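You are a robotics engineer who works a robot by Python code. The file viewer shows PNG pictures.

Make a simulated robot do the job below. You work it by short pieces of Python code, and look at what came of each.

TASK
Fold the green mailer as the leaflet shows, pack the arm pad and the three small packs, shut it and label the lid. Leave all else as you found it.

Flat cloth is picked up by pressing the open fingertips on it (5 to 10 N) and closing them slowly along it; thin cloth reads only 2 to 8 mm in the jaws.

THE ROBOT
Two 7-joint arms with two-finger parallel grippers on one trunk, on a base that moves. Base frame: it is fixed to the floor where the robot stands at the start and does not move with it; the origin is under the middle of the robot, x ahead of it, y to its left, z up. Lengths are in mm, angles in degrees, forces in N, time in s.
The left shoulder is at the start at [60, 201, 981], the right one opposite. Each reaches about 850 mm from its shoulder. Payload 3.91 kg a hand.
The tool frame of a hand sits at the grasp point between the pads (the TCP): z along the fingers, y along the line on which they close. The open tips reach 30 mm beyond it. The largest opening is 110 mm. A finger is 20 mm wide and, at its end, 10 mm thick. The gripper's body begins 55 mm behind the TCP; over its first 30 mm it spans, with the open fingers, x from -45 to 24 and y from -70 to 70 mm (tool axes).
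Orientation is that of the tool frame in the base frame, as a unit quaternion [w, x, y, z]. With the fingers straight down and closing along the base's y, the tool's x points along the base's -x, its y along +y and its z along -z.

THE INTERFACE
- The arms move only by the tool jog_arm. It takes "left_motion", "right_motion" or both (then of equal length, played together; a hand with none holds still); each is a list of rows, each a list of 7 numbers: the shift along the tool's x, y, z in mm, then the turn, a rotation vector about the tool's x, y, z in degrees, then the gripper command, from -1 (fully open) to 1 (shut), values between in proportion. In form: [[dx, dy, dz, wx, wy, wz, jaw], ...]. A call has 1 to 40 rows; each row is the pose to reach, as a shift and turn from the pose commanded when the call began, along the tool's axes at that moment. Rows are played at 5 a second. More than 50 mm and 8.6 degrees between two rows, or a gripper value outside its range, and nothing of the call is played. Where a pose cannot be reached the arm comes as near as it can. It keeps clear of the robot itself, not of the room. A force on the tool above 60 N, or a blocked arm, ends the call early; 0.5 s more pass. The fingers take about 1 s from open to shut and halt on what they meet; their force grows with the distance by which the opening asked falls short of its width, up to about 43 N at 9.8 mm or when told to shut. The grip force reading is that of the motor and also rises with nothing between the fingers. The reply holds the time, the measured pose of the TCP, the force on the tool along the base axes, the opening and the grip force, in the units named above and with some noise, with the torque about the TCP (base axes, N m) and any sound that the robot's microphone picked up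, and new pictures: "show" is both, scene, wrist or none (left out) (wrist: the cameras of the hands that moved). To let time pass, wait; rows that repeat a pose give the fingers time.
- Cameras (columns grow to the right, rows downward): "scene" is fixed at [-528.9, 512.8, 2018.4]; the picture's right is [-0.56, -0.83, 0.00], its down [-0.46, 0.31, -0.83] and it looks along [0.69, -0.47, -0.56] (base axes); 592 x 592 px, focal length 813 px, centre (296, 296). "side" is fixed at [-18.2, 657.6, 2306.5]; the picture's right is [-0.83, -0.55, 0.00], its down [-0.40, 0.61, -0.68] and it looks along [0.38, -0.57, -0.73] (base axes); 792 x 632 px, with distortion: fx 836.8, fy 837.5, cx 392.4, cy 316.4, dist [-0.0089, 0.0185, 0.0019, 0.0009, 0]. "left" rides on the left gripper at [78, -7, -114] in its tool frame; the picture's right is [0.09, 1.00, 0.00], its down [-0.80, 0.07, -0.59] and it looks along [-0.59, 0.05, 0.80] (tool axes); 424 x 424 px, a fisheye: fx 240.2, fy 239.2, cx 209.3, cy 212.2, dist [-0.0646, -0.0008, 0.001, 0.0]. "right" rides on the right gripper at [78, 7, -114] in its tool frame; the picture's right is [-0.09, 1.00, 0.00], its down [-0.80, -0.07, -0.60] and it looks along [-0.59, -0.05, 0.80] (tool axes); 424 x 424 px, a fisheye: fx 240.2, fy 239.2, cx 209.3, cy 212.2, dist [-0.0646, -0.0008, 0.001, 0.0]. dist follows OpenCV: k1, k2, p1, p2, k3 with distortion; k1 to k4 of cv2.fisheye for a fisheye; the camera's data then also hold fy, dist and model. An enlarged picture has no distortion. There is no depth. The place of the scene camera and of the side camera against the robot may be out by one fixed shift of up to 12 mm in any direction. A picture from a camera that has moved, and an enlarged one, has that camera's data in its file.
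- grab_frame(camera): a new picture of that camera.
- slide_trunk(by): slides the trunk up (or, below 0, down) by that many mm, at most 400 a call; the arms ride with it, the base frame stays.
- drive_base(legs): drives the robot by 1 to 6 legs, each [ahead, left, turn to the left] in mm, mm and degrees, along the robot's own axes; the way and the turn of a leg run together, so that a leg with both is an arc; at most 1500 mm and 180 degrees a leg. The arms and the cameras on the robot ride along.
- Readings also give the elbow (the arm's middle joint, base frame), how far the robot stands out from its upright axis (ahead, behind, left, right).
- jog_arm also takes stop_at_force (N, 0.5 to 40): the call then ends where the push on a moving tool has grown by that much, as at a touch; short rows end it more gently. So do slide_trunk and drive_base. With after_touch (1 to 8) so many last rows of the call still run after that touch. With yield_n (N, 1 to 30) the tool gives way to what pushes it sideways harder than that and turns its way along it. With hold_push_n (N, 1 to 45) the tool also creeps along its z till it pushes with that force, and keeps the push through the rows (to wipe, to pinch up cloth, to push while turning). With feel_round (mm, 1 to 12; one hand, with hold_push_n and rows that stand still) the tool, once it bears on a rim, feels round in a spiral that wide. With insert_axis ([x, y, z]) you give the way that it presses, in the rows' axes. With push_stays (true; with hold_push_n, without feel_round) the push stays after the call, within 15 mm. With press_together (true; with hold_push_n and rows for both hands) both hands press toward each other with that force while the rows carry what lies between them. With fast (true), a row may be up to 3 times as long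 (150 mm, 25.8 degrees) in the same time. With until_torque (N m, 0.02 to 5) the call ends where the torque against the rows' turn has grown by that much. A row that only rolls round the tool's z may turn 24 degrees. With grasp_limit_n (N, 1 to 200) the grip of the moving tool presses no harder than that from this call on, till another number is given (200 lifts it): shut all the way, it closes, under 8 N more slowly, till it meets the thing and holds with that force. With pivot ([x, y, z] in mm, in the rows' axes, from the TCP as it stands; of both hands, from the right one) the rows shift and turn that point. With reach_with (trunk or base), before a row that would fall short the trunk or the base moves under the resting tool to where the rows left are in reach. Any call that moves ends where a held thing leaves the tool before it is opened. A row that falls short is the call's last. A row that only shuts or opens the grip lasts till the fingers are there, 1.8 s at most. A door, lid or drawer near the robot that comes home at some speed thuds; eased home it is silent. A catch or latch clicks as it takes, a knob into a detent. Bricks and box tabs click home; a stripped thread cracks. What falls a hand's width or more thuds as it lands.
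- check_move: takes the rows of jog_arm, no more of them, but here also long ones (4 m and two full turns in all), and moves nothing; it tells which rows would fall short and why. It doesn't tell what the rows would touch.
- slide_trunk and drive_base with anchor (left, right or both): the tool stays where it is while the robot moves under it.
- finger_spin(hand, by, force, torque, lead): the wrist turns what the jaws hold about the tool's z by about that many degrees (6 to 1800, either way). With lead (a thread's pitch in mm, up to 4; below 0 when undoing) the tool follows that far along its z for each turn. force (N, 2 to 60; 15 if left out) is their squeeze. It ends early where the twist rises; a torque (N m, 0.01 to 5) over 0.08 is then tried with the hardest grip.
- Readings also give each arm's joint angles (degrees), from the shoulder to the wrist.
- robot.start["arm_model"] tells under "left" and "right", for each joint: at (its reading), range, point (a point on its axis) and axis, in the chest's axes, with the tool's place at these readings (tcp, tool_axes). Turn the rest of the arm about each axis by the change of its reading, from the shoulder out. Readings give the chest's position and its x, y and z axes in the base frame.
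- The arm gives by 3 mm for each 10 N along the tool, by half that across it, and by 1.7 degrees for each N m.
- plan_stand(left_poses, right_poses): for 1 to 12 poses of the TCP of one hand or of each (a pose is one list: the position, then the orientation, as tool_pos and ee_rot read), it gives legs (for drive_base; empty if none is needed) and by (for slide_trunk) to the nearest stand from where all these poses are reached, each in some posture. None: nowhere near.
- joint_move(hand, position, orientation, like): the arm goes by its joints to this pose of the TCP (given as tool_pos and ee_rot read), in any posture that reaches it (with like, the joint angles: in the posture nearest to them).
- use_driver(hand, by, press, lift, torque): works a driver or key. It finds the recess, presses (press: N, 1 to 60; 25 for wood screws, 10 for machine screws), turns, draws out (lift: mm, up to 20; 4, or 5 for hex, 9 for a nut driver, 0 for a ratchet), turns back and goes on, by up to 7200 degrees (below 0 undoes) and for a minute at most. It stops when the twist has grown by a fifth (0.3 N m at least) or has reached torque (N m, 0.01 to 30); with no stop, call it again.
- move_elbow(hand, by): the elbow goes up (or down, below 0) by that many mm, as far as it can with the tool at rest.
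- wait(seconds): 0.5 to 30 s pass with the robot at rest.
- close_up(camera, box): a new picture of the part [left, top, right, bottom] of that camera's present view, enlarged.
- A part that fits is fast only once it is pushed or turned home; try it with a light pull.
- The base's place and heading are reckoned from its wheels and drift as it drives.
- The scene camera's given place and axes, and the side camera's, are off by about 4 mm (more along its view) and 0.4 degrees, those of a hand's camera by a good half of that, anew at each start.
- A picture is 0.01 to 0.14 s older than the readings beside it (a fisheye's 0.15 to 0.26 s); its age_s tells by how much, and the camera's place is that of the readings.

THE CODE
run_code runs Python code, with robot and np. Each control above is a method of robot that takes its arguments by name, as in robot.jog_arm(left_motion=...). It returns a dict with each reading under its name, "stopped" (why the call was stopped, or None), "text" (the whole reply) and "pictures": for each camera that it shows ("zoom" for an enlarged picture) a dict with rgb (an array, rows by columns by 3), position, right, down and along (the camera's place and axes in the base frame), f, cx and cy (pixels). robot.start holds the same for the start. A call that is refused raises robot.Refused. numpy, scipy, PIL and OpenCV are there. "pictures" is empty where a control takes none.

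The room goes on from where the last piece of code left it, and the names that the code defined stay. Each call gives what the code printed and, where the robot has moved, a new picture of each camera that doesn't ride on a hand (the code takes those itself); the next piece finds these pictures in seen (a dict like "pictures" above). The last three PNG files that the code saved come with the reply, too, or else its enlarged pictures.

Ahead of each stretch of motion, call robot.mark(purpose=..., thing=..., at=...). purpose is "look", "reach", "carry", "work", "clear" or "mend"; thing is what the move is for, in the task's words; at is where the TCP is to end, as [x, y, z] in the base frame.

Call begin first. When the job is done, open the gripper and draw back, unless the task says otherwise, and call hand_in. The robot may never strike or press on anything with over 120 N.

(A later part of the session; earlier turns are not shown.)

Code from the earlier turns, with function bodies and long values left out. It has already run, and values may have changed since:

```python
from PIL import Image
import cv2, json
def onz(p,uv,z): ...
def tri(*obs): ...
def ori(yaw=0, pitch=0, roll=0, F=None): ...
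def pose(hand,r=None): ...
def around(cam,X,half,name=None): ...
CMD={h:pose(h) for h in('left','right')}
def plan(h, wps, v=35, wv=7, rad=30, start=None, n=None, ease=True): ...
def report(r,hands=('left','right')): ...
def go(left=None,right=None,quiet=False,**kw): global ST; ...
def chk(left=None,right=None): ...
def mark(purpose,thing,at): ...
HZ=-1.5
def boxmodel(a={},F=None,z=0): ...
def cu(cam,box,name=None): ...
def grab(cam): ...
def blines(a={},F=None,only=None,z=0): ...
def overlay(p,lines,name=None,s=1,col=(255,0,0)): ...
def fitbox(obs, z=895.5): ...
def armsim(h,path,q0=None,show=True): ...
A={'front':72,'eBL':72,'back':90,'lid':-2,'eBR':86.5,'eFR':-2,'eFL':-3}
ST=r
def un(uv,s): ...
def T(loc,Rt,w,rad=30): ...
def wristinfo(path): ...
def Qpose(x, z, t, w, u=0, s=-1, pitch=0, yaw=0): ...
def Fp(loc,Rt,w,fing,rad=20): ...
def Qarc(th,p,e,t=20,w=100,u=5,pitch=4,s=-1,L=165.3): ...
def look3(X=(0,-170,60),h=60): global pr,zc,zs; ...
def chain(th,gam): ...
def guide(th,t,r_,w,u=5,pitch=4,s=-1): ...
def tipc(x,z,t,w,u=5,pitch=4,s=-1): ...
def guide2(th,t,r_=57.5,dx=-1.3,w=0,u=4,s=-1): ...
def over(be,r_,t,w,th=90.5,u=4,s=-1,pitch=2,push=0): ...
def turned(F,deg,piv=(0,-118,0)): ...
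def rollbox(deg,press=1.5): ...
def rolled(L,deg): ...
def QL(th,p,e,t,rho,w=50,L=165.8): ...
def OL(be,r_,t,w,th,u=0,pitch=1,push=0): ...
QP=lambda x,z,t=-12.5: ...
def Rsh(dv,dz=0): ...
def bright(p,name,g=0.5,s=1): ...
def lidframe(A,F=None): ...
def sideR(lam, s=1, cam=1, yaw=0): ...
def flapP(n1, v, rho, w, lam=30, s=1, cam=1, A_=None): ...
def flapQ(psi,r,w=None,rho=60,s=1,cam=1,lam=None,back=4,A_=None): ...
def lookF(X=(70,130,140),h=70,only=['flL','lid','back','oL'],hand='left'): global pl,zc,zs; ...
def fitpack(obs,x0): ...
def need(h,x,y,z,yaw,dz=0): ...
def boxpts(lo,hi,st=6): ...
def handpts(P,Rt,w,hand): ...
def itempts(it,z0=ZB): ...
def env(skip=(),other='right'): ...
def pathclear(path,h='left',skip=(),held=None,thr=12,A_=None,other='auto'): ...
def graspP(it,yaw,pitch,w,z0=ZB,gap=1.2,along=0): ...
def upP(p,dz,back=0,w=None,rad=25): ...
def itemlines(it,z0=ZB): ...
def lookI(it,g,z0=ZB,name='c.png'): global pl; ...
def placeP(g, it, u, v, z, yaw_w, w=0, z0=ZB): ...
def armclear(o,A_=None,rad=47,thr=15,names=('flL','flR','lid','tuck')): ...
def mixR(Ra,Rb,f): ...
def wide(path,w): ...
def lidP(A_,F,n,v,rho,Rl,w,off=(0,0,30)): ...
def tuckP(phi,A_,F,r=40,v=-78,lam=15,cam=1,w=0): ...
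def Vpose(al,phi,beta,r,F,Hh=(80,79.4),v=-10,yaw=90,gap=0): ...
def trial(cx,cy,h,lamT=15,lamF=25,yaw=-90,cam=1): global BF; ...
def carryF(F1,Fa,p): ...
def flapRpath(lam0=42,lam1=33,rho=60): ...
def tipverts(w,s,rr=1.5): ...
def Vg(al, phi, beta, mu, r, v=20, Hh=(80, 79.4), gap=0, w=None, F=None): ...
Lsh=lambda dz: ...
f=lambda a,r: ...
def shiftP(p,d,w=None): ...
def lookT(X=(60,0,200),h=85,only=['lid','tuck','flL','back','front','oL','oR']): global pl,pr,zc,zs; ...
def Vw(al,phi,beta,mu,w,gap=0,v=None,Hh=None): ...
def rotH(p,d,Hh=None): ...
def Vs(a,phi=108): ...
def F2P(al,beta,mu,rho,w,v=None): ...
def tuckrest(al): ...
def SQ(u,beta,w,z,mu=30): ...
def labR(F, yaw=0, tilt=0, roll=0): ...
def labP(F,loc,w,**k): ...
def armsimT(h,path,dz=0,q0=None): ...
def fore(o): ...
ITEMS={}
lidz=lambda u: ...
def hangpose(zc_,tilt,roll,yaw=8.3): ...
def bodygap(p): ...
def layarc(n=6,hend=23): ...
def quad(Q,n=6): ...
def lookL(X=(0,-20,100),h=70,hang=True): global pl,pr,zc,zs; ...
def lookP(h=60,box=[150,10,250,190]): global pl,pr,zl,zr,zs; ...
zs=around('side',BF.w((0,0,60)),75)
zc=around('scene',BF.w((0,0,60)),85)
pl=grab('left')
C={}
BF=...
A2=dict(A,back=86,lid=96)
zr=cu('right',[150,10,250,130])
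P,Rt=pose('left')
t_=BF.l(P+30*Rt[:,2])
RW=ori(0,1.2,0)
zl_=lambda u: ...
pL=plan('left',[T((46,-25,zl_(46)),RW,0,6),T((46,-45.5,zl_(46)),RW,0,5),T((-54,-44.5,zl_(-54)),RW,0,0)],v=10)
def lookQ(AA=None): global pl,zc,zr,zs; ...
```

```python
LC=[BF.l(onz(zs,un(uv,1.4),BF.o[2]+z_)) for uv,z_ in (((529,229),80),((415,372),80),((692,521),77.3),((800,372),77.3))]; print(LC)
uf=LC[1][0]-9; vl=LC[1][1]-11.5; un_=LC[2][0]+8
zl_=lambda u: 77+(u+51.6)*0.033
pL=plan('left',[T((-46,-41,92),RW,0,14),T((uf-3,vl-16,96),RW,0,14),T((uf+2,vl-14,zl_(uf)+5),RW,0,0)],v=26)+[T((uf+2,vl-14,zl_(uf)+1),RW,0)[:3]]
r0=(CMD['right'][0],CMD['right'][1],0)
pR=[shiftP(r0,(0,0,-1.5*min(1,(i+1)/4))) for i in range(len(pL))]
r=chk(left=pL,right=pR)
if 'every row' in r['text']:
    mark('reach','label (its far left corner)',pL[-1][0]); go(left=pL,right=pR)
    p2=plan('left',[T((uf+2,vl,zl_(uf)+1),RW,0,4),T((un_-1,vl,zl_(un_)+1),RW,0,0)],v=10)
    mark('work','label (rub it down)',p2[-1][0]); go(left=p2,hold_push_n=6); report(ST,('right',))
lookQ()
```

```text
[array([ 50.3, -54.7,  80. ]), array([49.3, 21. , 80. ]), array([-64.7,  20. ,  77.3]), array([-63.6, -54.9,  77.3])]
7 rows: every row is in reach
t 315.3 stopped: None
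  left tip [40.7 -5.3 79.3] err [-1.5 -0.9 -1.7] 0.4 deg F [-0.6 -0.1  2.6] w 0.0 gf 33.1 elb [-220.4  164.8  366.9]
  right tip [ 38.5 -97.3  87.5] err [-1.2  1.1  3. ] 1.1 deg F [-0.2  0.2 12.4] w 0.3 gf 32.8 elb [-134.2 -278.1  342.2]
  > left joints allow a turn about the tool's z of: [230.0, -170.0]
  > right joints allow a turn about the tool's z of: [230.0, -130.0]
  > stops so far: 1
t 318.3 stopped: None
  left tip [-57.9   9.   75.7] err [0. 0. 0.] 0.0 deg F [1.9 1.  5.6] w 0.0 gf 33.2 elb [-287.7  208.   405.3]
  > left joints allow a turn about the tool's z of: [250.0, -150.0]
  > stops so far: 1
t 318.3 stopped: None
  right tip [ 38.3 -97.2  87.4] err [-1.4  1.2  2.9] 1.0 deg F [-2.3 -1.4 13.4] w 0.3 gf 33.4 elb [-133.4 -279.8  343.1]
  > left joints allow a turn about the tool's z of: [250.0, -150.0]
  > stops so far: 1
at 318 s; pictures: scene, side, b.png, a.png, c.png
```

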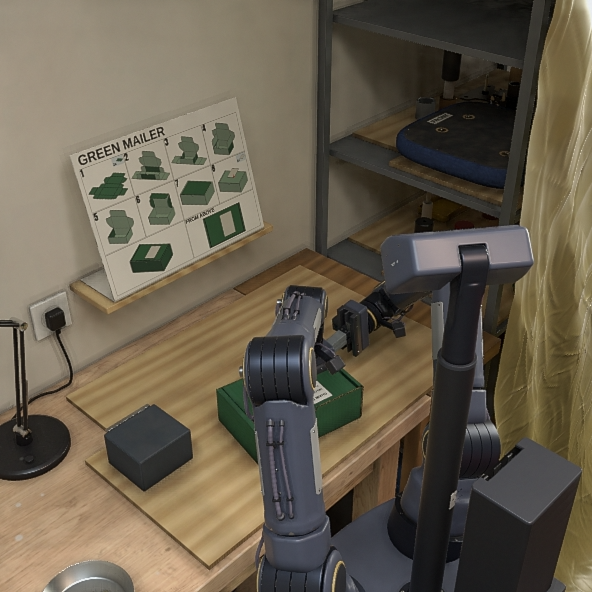

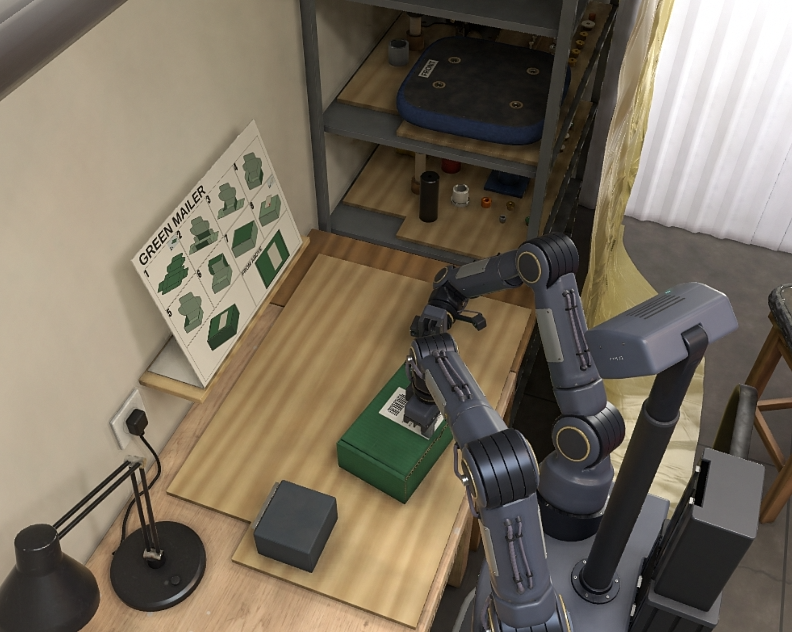

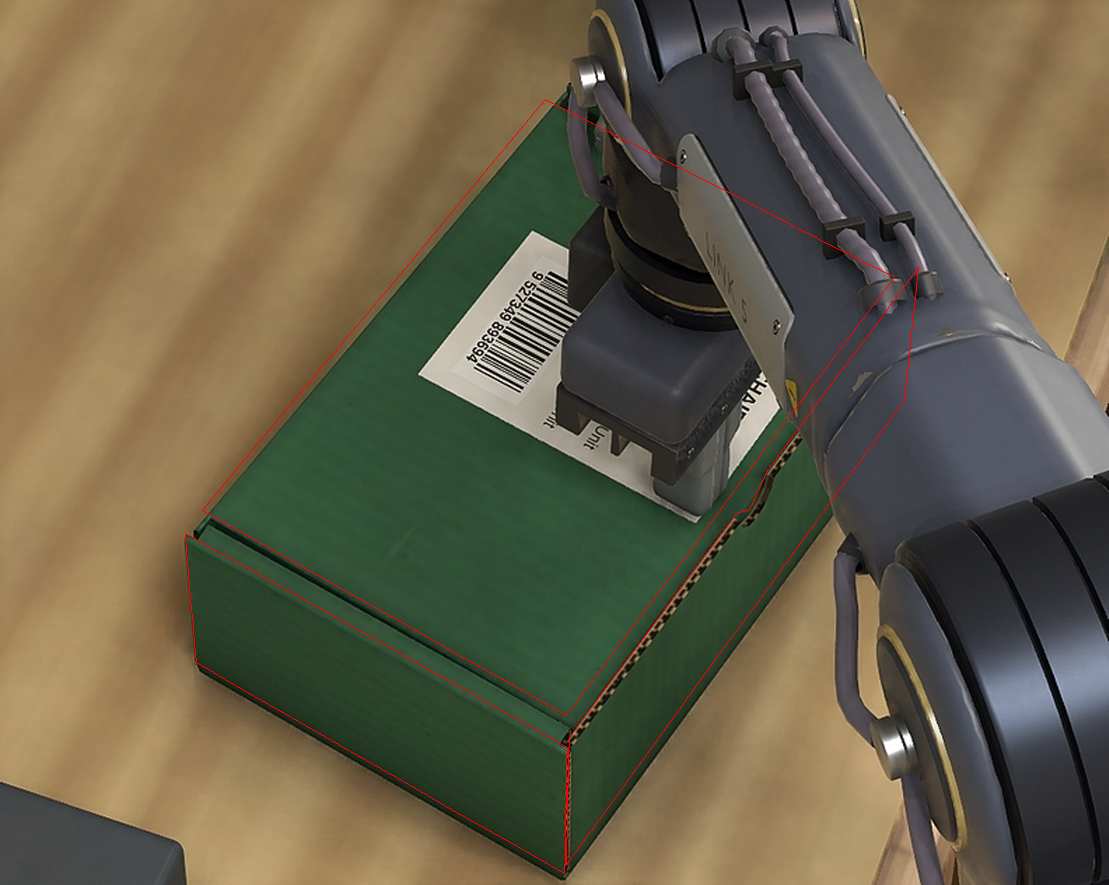

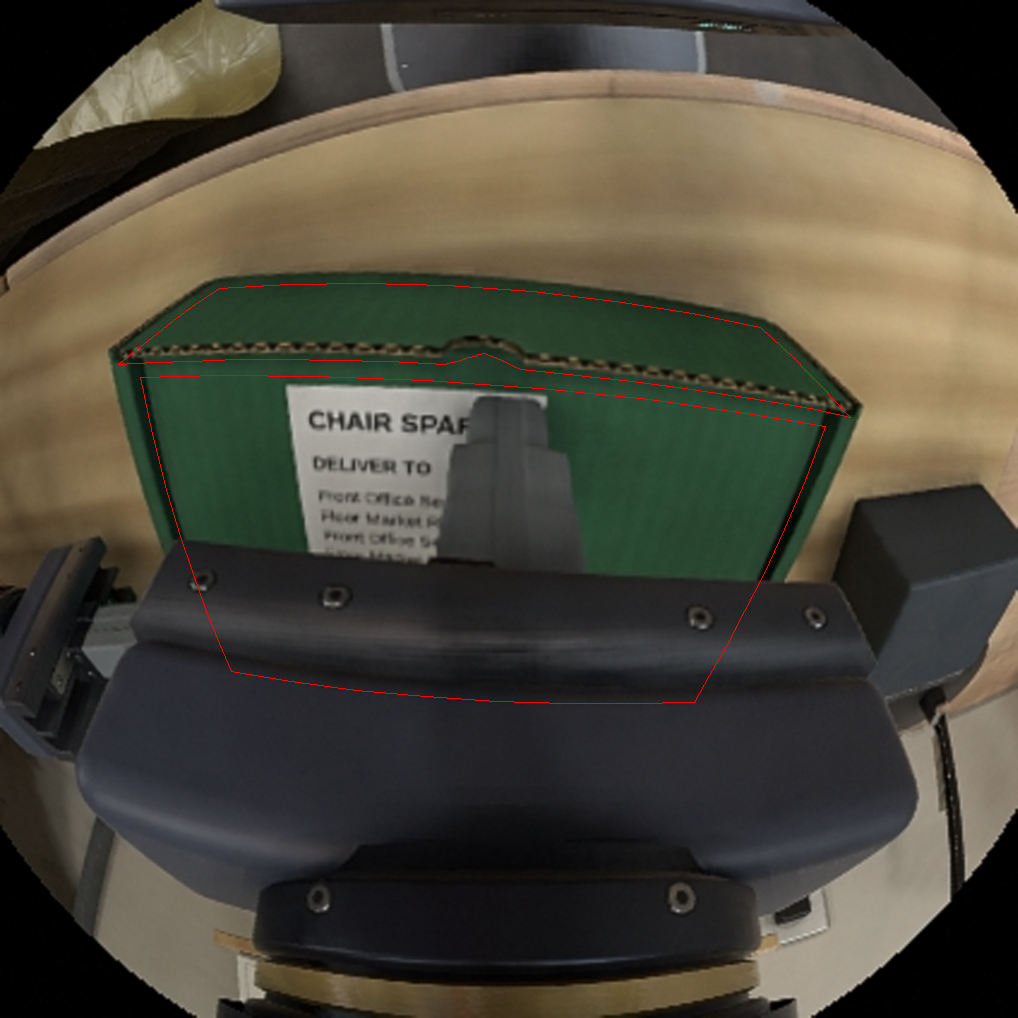

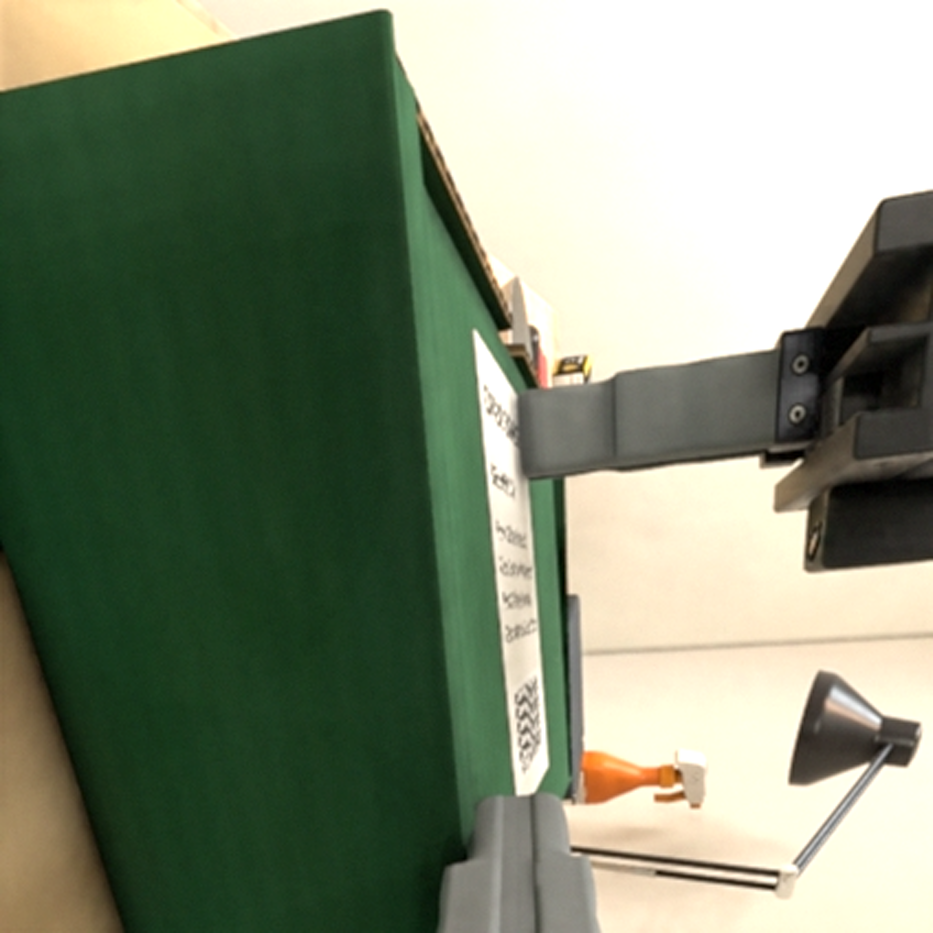

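```python
def tile(items,name,s=1.0):
    ims=[np.array(overlay(z,L,None,s)) for z,L in items]; H=max(i.shape[0] for i in ims)
    Image.fromarray(np.hstack([np.pad(i,((0,H-i.shape[0]),(0,0),(0,0))) for i in ims])).save(name)
z1=around('side',BF.w((75,118,45)),22); z2=around('side',BF.w((-75,118,45)),22)
z3=around('scene',BF.w((75,118,45)),26); z4=around('scene',BF.w((-75,-118,45)),26)
tile([(z1,[]),(z2,[])],'a.png',1.1); tile([(z3,[]),(z4,[])],'b.png',1.4)
print(z1['rgb'].shape,z3['rgb'].shape)
```

```text
(632, 792, 3) (592, 592, 3)
at 318 s; pictures: a.png, b.png
```

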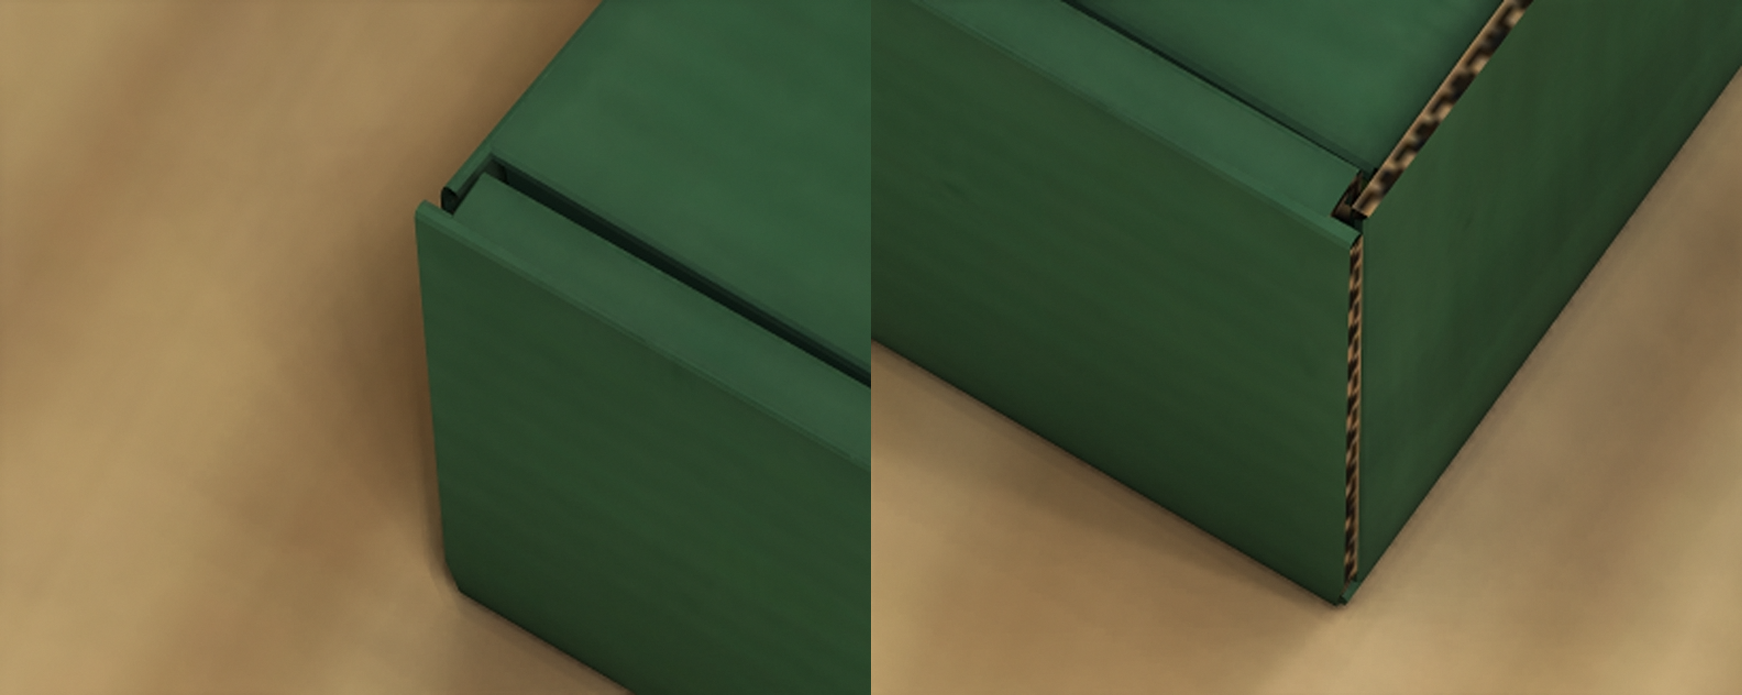

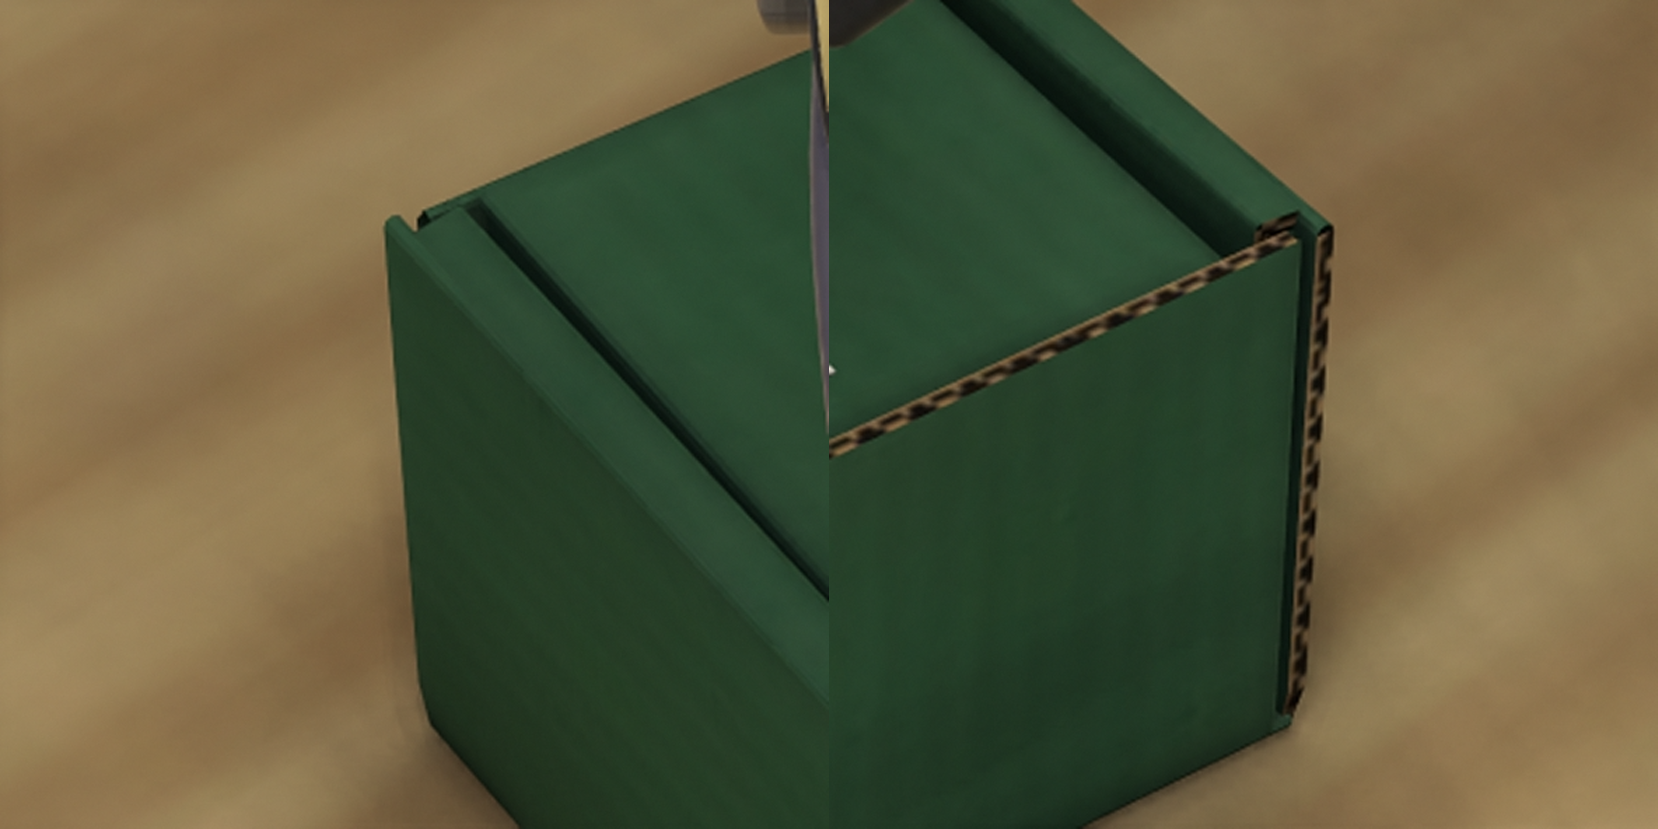

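```python
pL=plan('left',[T((-58,12,105),RW,10,18),T((-55,120,165),ori(-8,6,0),80,60),T((-55,235,190),ori(-15,10,0),110,0)],v=36)
a=labP(BF,(38,-100,112),0,yaw=11,tilt=9); b=labP(BF,(42,-150,165),50,yaw=11,tilt=12); c=labP(BF,(46,-195,195),110,yaw=11,tilt=15)
pR=plan('right',[a+(14,),b+(30,),c+(0,)],n=len(pL))
print(len(pL)); pathclear(pL,'left',thr=25,skip=tuple(ITEMS)); pathclear(pR,'right',thr=15,skip=tuple(ITEMS))
o=armsim('right',pR); r=chk(left=pL,right=pR)
print(pL[-1][0],pR[-1][0])
```

```text
9
  0 [-58.   10.8  92.6] ['front:tip+ 14,tip- 14', 'lid:tip- 13,tip+ 13', 'tuck:tip- 13,tip+ 14']
  0 [ 39.3 -99.   93.8] ['lid:tip- 4,fin- 10,tip+ 13', 'eBR:fin- 6,tip- 9', 'flR:tip- 5,fin- 10,tip+ 15', 'oR:fin- 2,tip- 6', 'iR:tip- 4,fin- 6,tip+ 14']
max err 0.0 tarp axis dist min 84 end q [ 32.8  21.8  -4.5  75.7  47.3 115.  -29.9] elbow [-182.5 -303.7  358. ]
9 rows: every row is in reach
[ 435.    65.9 1115. ] [ 549.2 -393.3 1098.3]
at 318 s; pictures: scene, side
```

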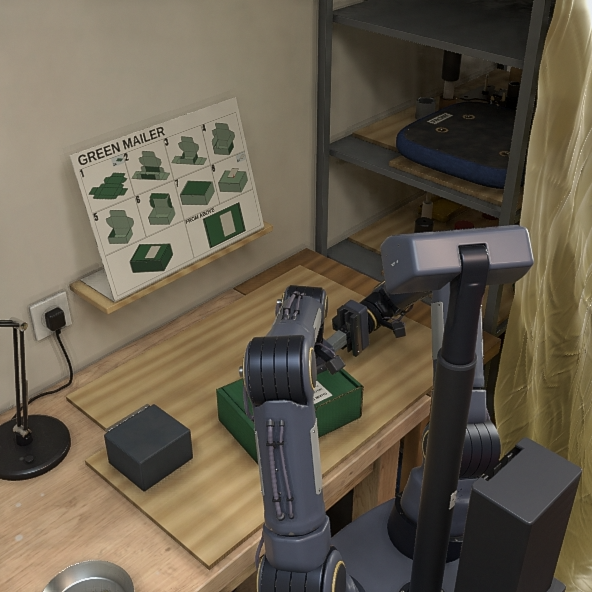

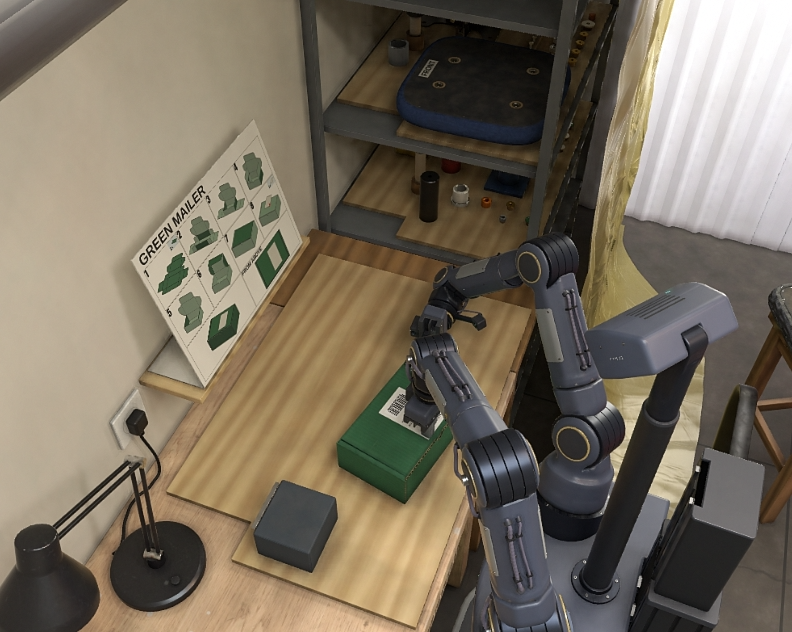

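```python
sc=grab('scene'); sd=grab('side')
print(tri((sc,(322,245)),(sd,(322,226))),tri((sc,(497,325)),(sd,(528,275))),tri((sc,(326,145)),(sd,(326,128))),tri((sc,(508,215)),(sd,(540,172))))
a=labP(BF,(39,-99,112),0,yaw=11,tilt=10); b=labP(BF,(48,-106,170),50,yaw=8,tilt=18); c=labP(BF,(55,-112,235),110,yaw=5,tilt=28)
pR=plan('right',[a+(14,),b+(30,),c+(0,)],n=len(pL))
pathclear(pR,'right',thr=15,skip=tuple(ITEMS))
o=armsim('right',pR); print([round(x[2]) for x in o],'wrist now',o[0][3][5],'end',o[-1][3][5]); r=chk(left=pL,right=pR)
```

```text
(array([1045.5, -634.3,  874. ]), array([8.6, 8.6])) (array([ 520.9, -779.6,  858.1]), array([7.1, 7.1])) (array([ 999.7, -613.9, 1196.4]), array([0.8, 0.8])) (array([ 537.6, -782.8, 1155.7]), array([1.6, 1.6]))
  0 [ 39.6 -98.6  93.9] ['lid:tip- 4,fin- 10,tip+ 13', 'eBR:fin- 7,tip- 10', 'flR:tip- 5,fin- 10,tip+ 15', 'oR:fin- 3,tip- 6', 'iR:tip- 5,fin- 6,tip+ 15']
max err 0.0 tarp axis dist min 118 end q [  8.4  11.5 -14.6  80.4  43.7  99.1 -15.4] elbow [-229.9 -262.9  394.4]
[126, 124, 122, 122, 120, 119, 119, 118, 118] wrist now [ 582.1 -495.9 1027.6] end [ 571.3 -488.4 1240.8]
9 rows: every row is in reach
at 318 s; pictures: scene, side
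```

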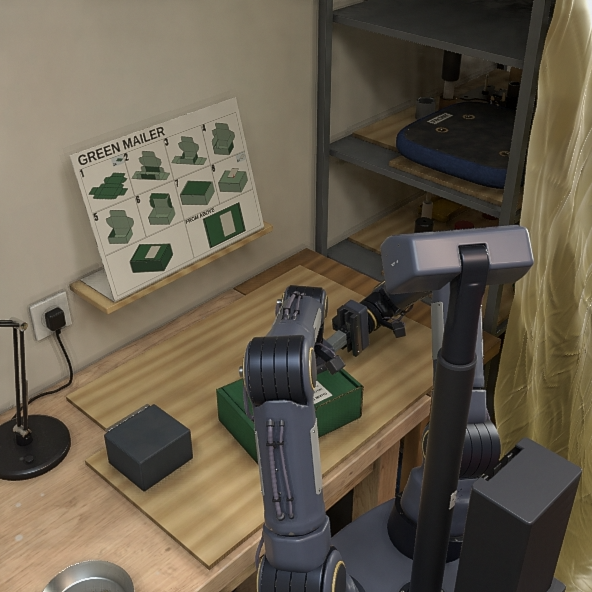

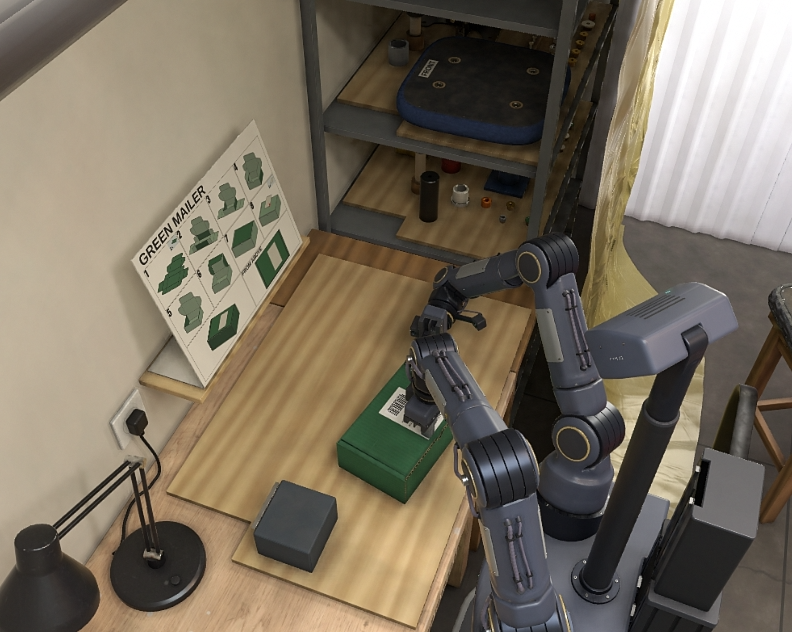

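```python
mark('clear','green mailer',pL[-1][0]); go(left=pL,right=pR)
zs=around('side',BF.w((0,0,50)),75); Image.fromarray(zs['rgb']).resize((1109,885),Image.BICUBIC).save('b.png')
zc=around('scene',BF.w((0,0,50)),85); Image.fromarray(zc['rgb']).resize((1006,1006),Image.BICUBIC).save('a.png')
pl=grab('left'); pr=grab('right'); tile([(pl,[]),(pr,[])],'c.png',2)
```

```text
t 320.6 stopped: None
  left tip [-56.2 237.6 187.7] err [-0.9  2.8 -2.2] 0.7 deg F [ 0.5 -0.2 -0.1] w 110.2 gf 0.1 elb [-392.2  341.7  406.8]
  right tip [  55.8 -111.8  234.3] err [ 1.1  0.2 -0.9] 0.6 deg F [0.4 1.  0.1] w 110.1 gf 0.0 elb [-229.1 -265.9  389. ]
  > left joints allow a turn about the tool's z of: [170.0, -170.0]
  > right joints allow a turn about the tool's z of: [190.0, -160.0]
  > stops so far: 1
at 321 s; pictures: scene, side, b.png, a.png, c.png
```

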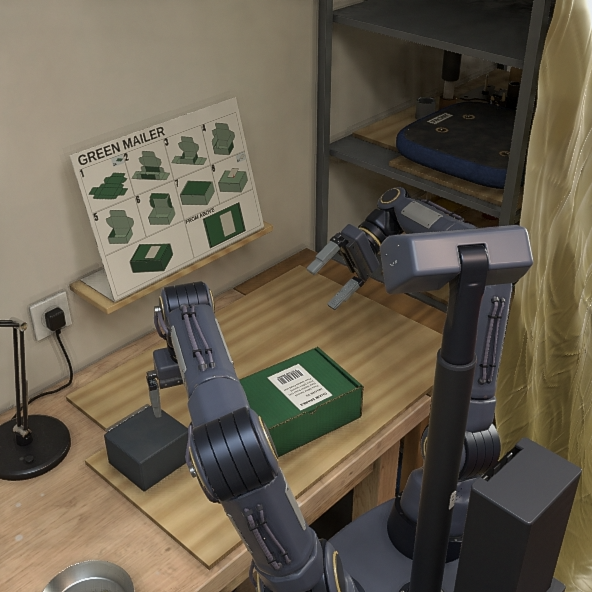

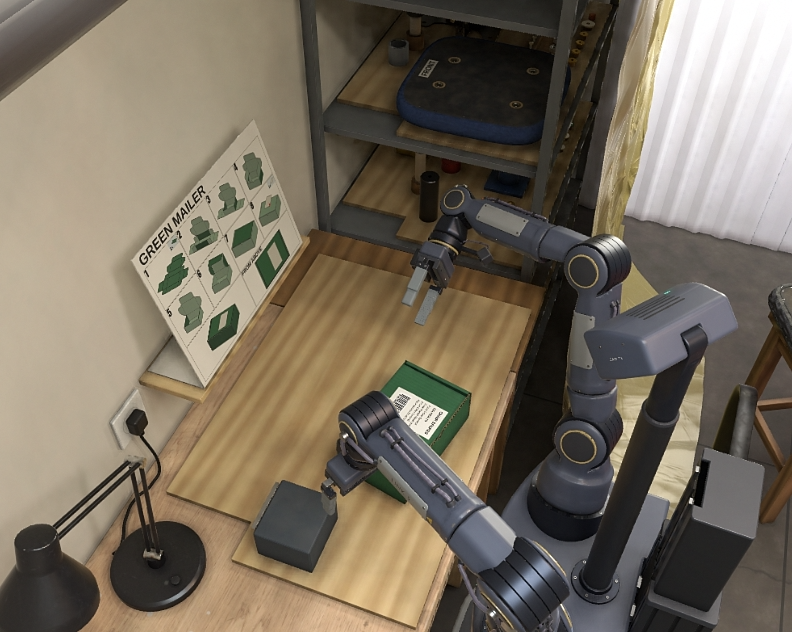

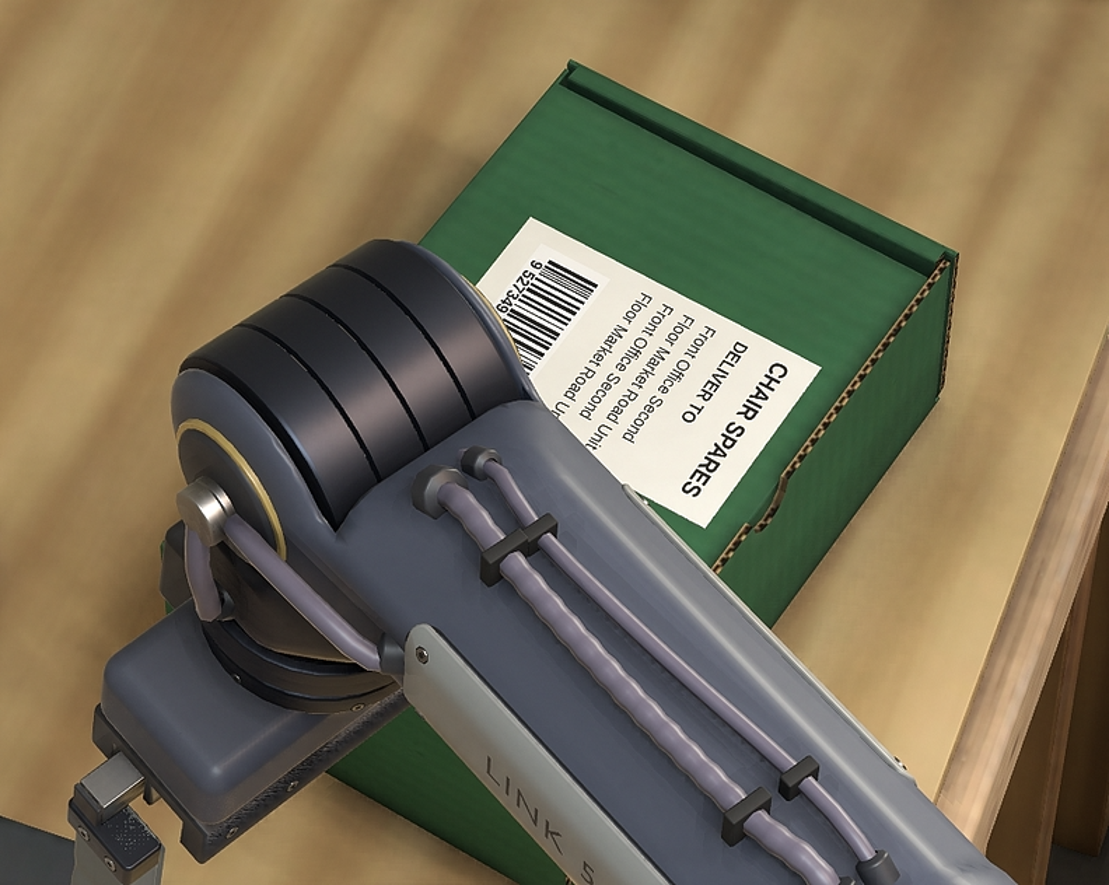

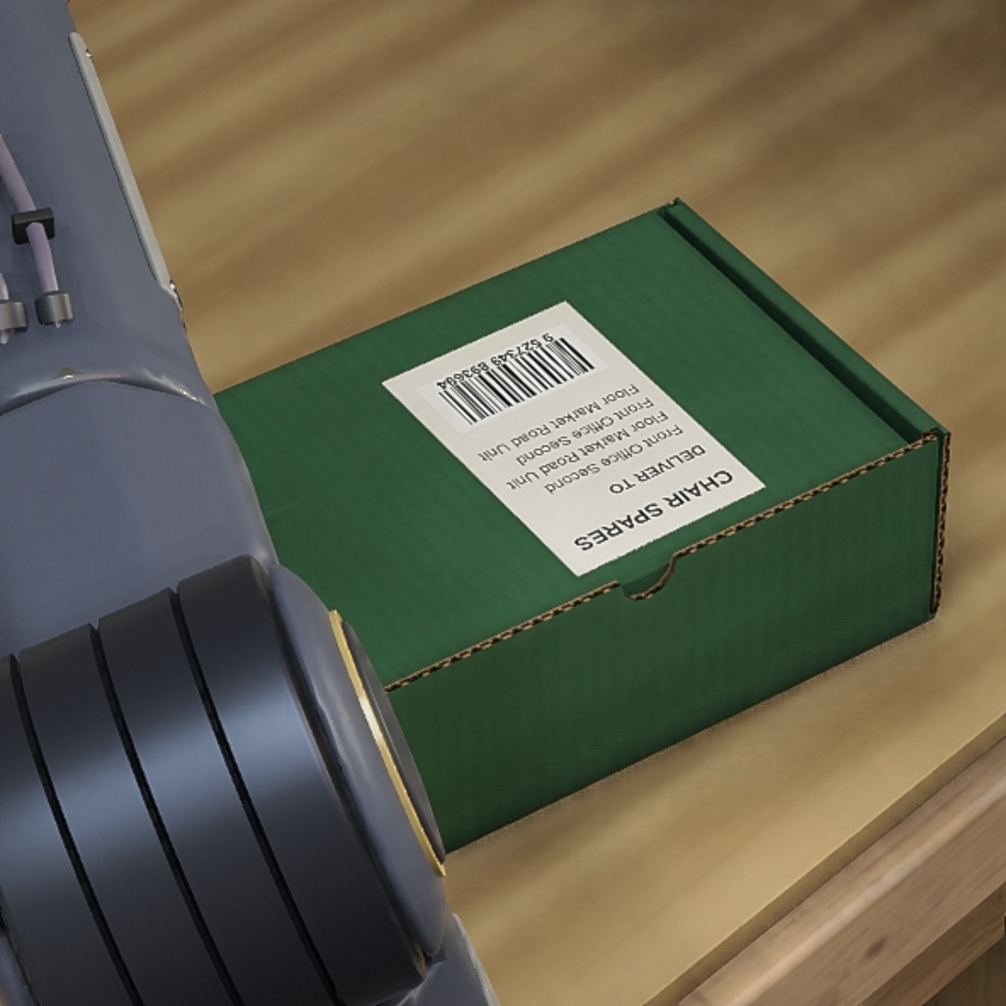

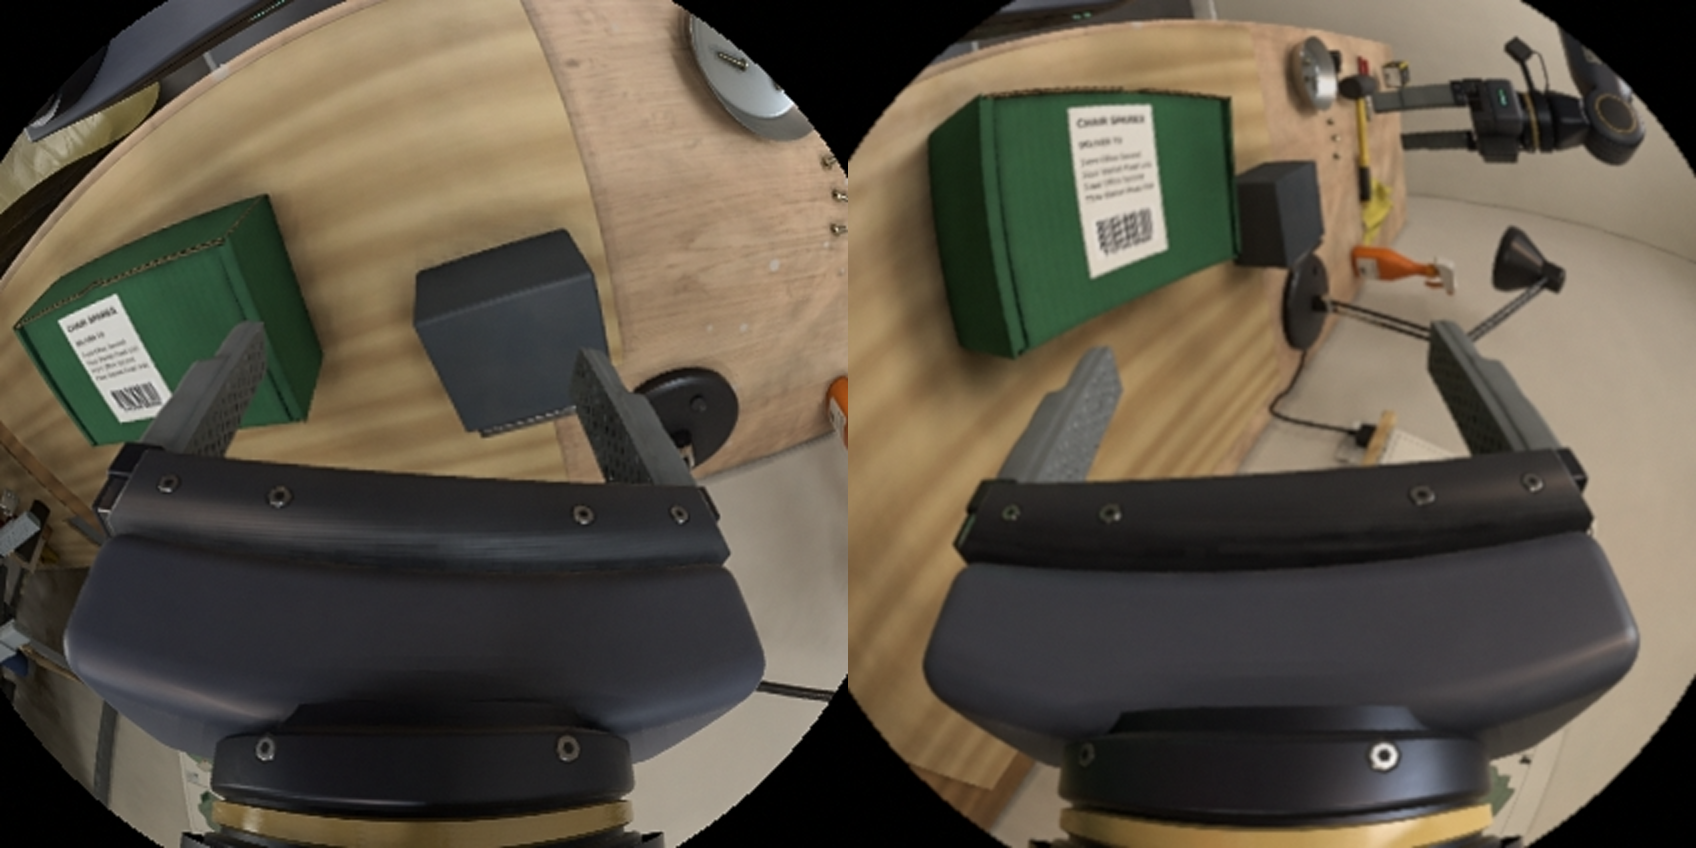

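```python
Q={'farR':((565,301),(530,217)),'nearR':((765,486),(821,368)),'nearL':((579,576),(705,528)),'boxRR':((677,199),(570,61)),'boxFR':((948,432),(955,254)),'lidRR':((662,220),(560,81)),'notchL':((620,584),(747,523)),'notchR':((676,553),(782,478))}
X={k:tri((zc,un(a,1.7)),(zs,un(b,1.4))) for k,(a,b) in Q.items()}
for k,(x,e) in X.items(): print(k,BF.l(x),e)
s0=robot.start['pictures']['scene']['rgb']; s1=grab('scene')['rgb']
d0=robot.start['pictures']['side']['rgb']; d1=grab('side')['rgb']
Image.fromarray(np.hstack([s0,s1])).save('a.png'); Image.fromarray(np.hstack([d0,d1])).save('b.png')
z=cu('right',[90,35,190,150]); bright(z,'c.png',1.0,2.2)
```

```text
farR [ 48.4 -53.5  81.5] [0. 0.]
nearR [-65.6 -54.7  78.8] [0. 0.]
nearL [-66.3  19.9  77.6] [0.2 0.2]
boxRR [  74.4 -119.6   80.8] [0.1 0.1]
boxFR [ -80.1 -119.1   81.1] [0.2 0.2]
lidRR [  75.6 -114.6   73.3] [0.7 0.7]
notchL [-76.6  10.9  77.5] [0. 0.]
notchR [-78.1  -9.3  80.8] [0.8 0.8]
at 321 s; pictures: a.png, b.png, c.png
```

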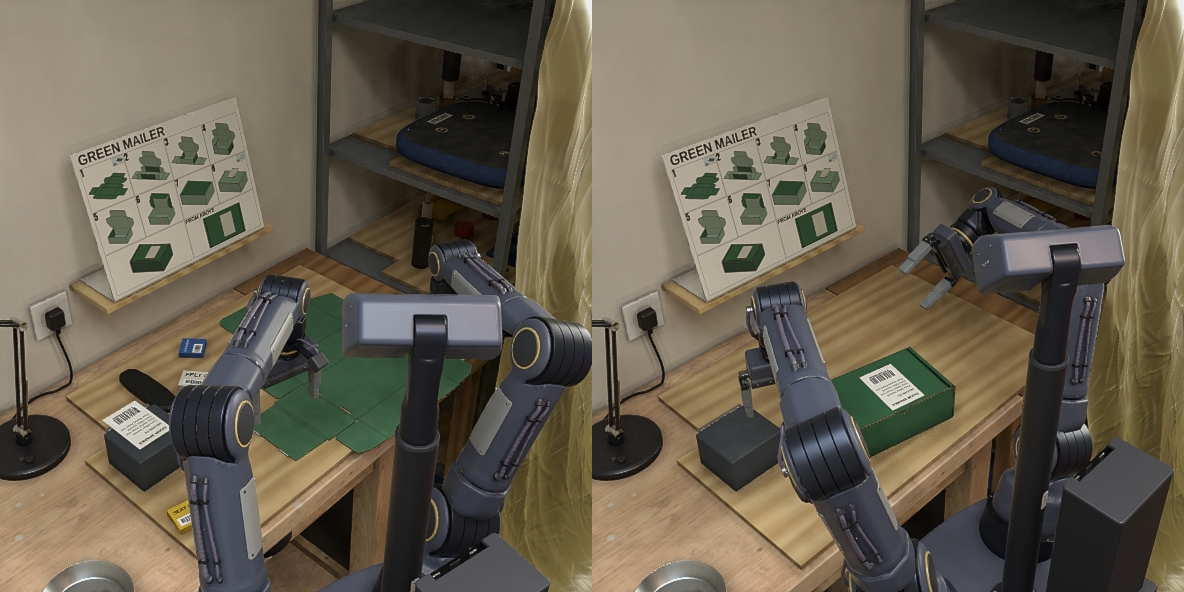

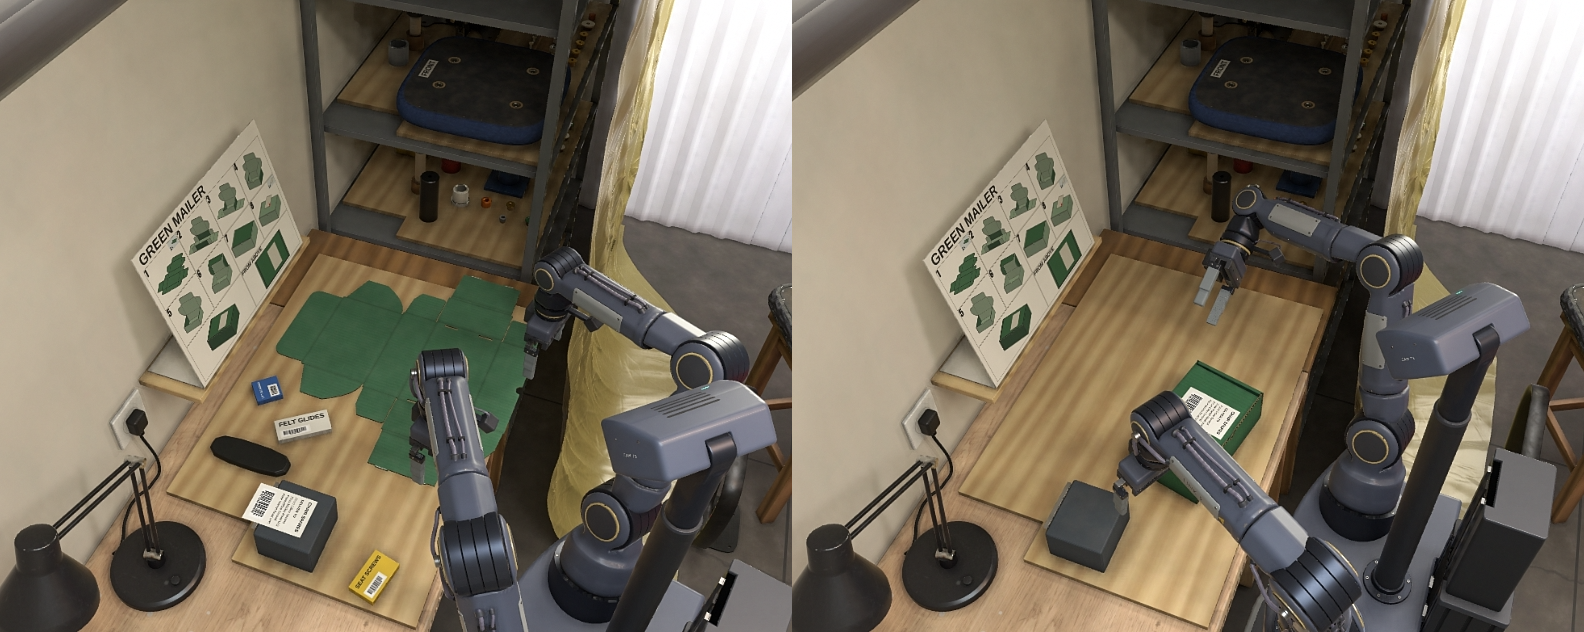

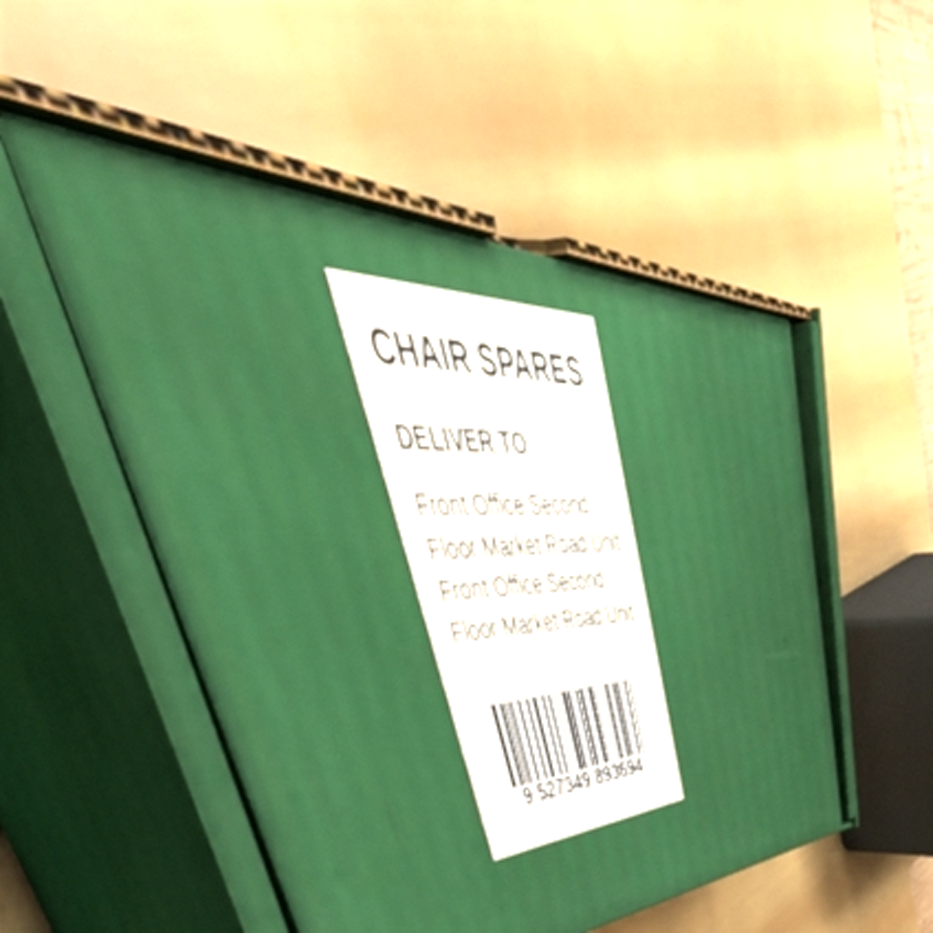

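```python
r=robot.wait(seconds=3); print(r['text'])
zc2=around('scene',BF.w((0,0,50)),85); zs2=around('side',BF.w((0,0,50)),75)
Image.fromarray(np.hstack([zc['rgb'],zc2['rgb']])).save('a.png')
print(BF.l(tri((zc2,un((765,486),1.7)),(zs2,un((821,368),1.4)))[0]), np.abs(cv2.GaussianBlur(zc['rgb'],(9,9),0).astype(int)-cv2.GaussianBlur(zc2['rgb'],(9,9),0)).max())
```

```text
time: 323.6
left_tool_pos: [433.9, 69.0, 1113.1]
left_ee_rot: [0.083, 0.129, 0.988, -0.014]
left_force: [-0.5, -0.1, 0.1]
left_mean force: [0.19, 0.02, -0.05]
left_torque: [0.01, 0.0, -0.01]
left_width: 110.2
left_finger_force: 0.1
left_joint angles: [-43.5, 4.0, -16.0, 93.1, -16.6, 82.7, 2.3]
left_elbow: [102.2, 169.3, 1302.3]
right_tool_pos: [555.6, -307.7, 1144.0]
right_ee_rot: [-0.027, -0.041, 0.855, 0.517]
right_force: [-0.5, -1.3, -0.5]
right_mean force: [0.03, 0.08, -0.11]
right_torque: [-0.03, -0.04, 0.0]
right_width: 110.1
right_finger_force: 0.0
right_joint angles: [8.9, 11.4, -13.8, 80.5, 43.8, 99.4, -15.3]
right_elbow: [268.8, -437.3, 1284.5]
trunk travel left (down, up): [-426.0, 164.0]
robot x, y, heading: [84.3, -138.6, 10.8]
stands out: [473.0, 287.0, 375.0, 491.0]
chest position: [84.3, -140.3, 981.7]
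chest axes: [[0.982, 0.189, -0.0013], [-0.189, 0.982, 0.0004], [0.0014, -0.0002, 1.0]]
stops so far: 1
[-65.6 -54.7  78.8] 33
at 324 s; pictures: scene, side, a.png
```

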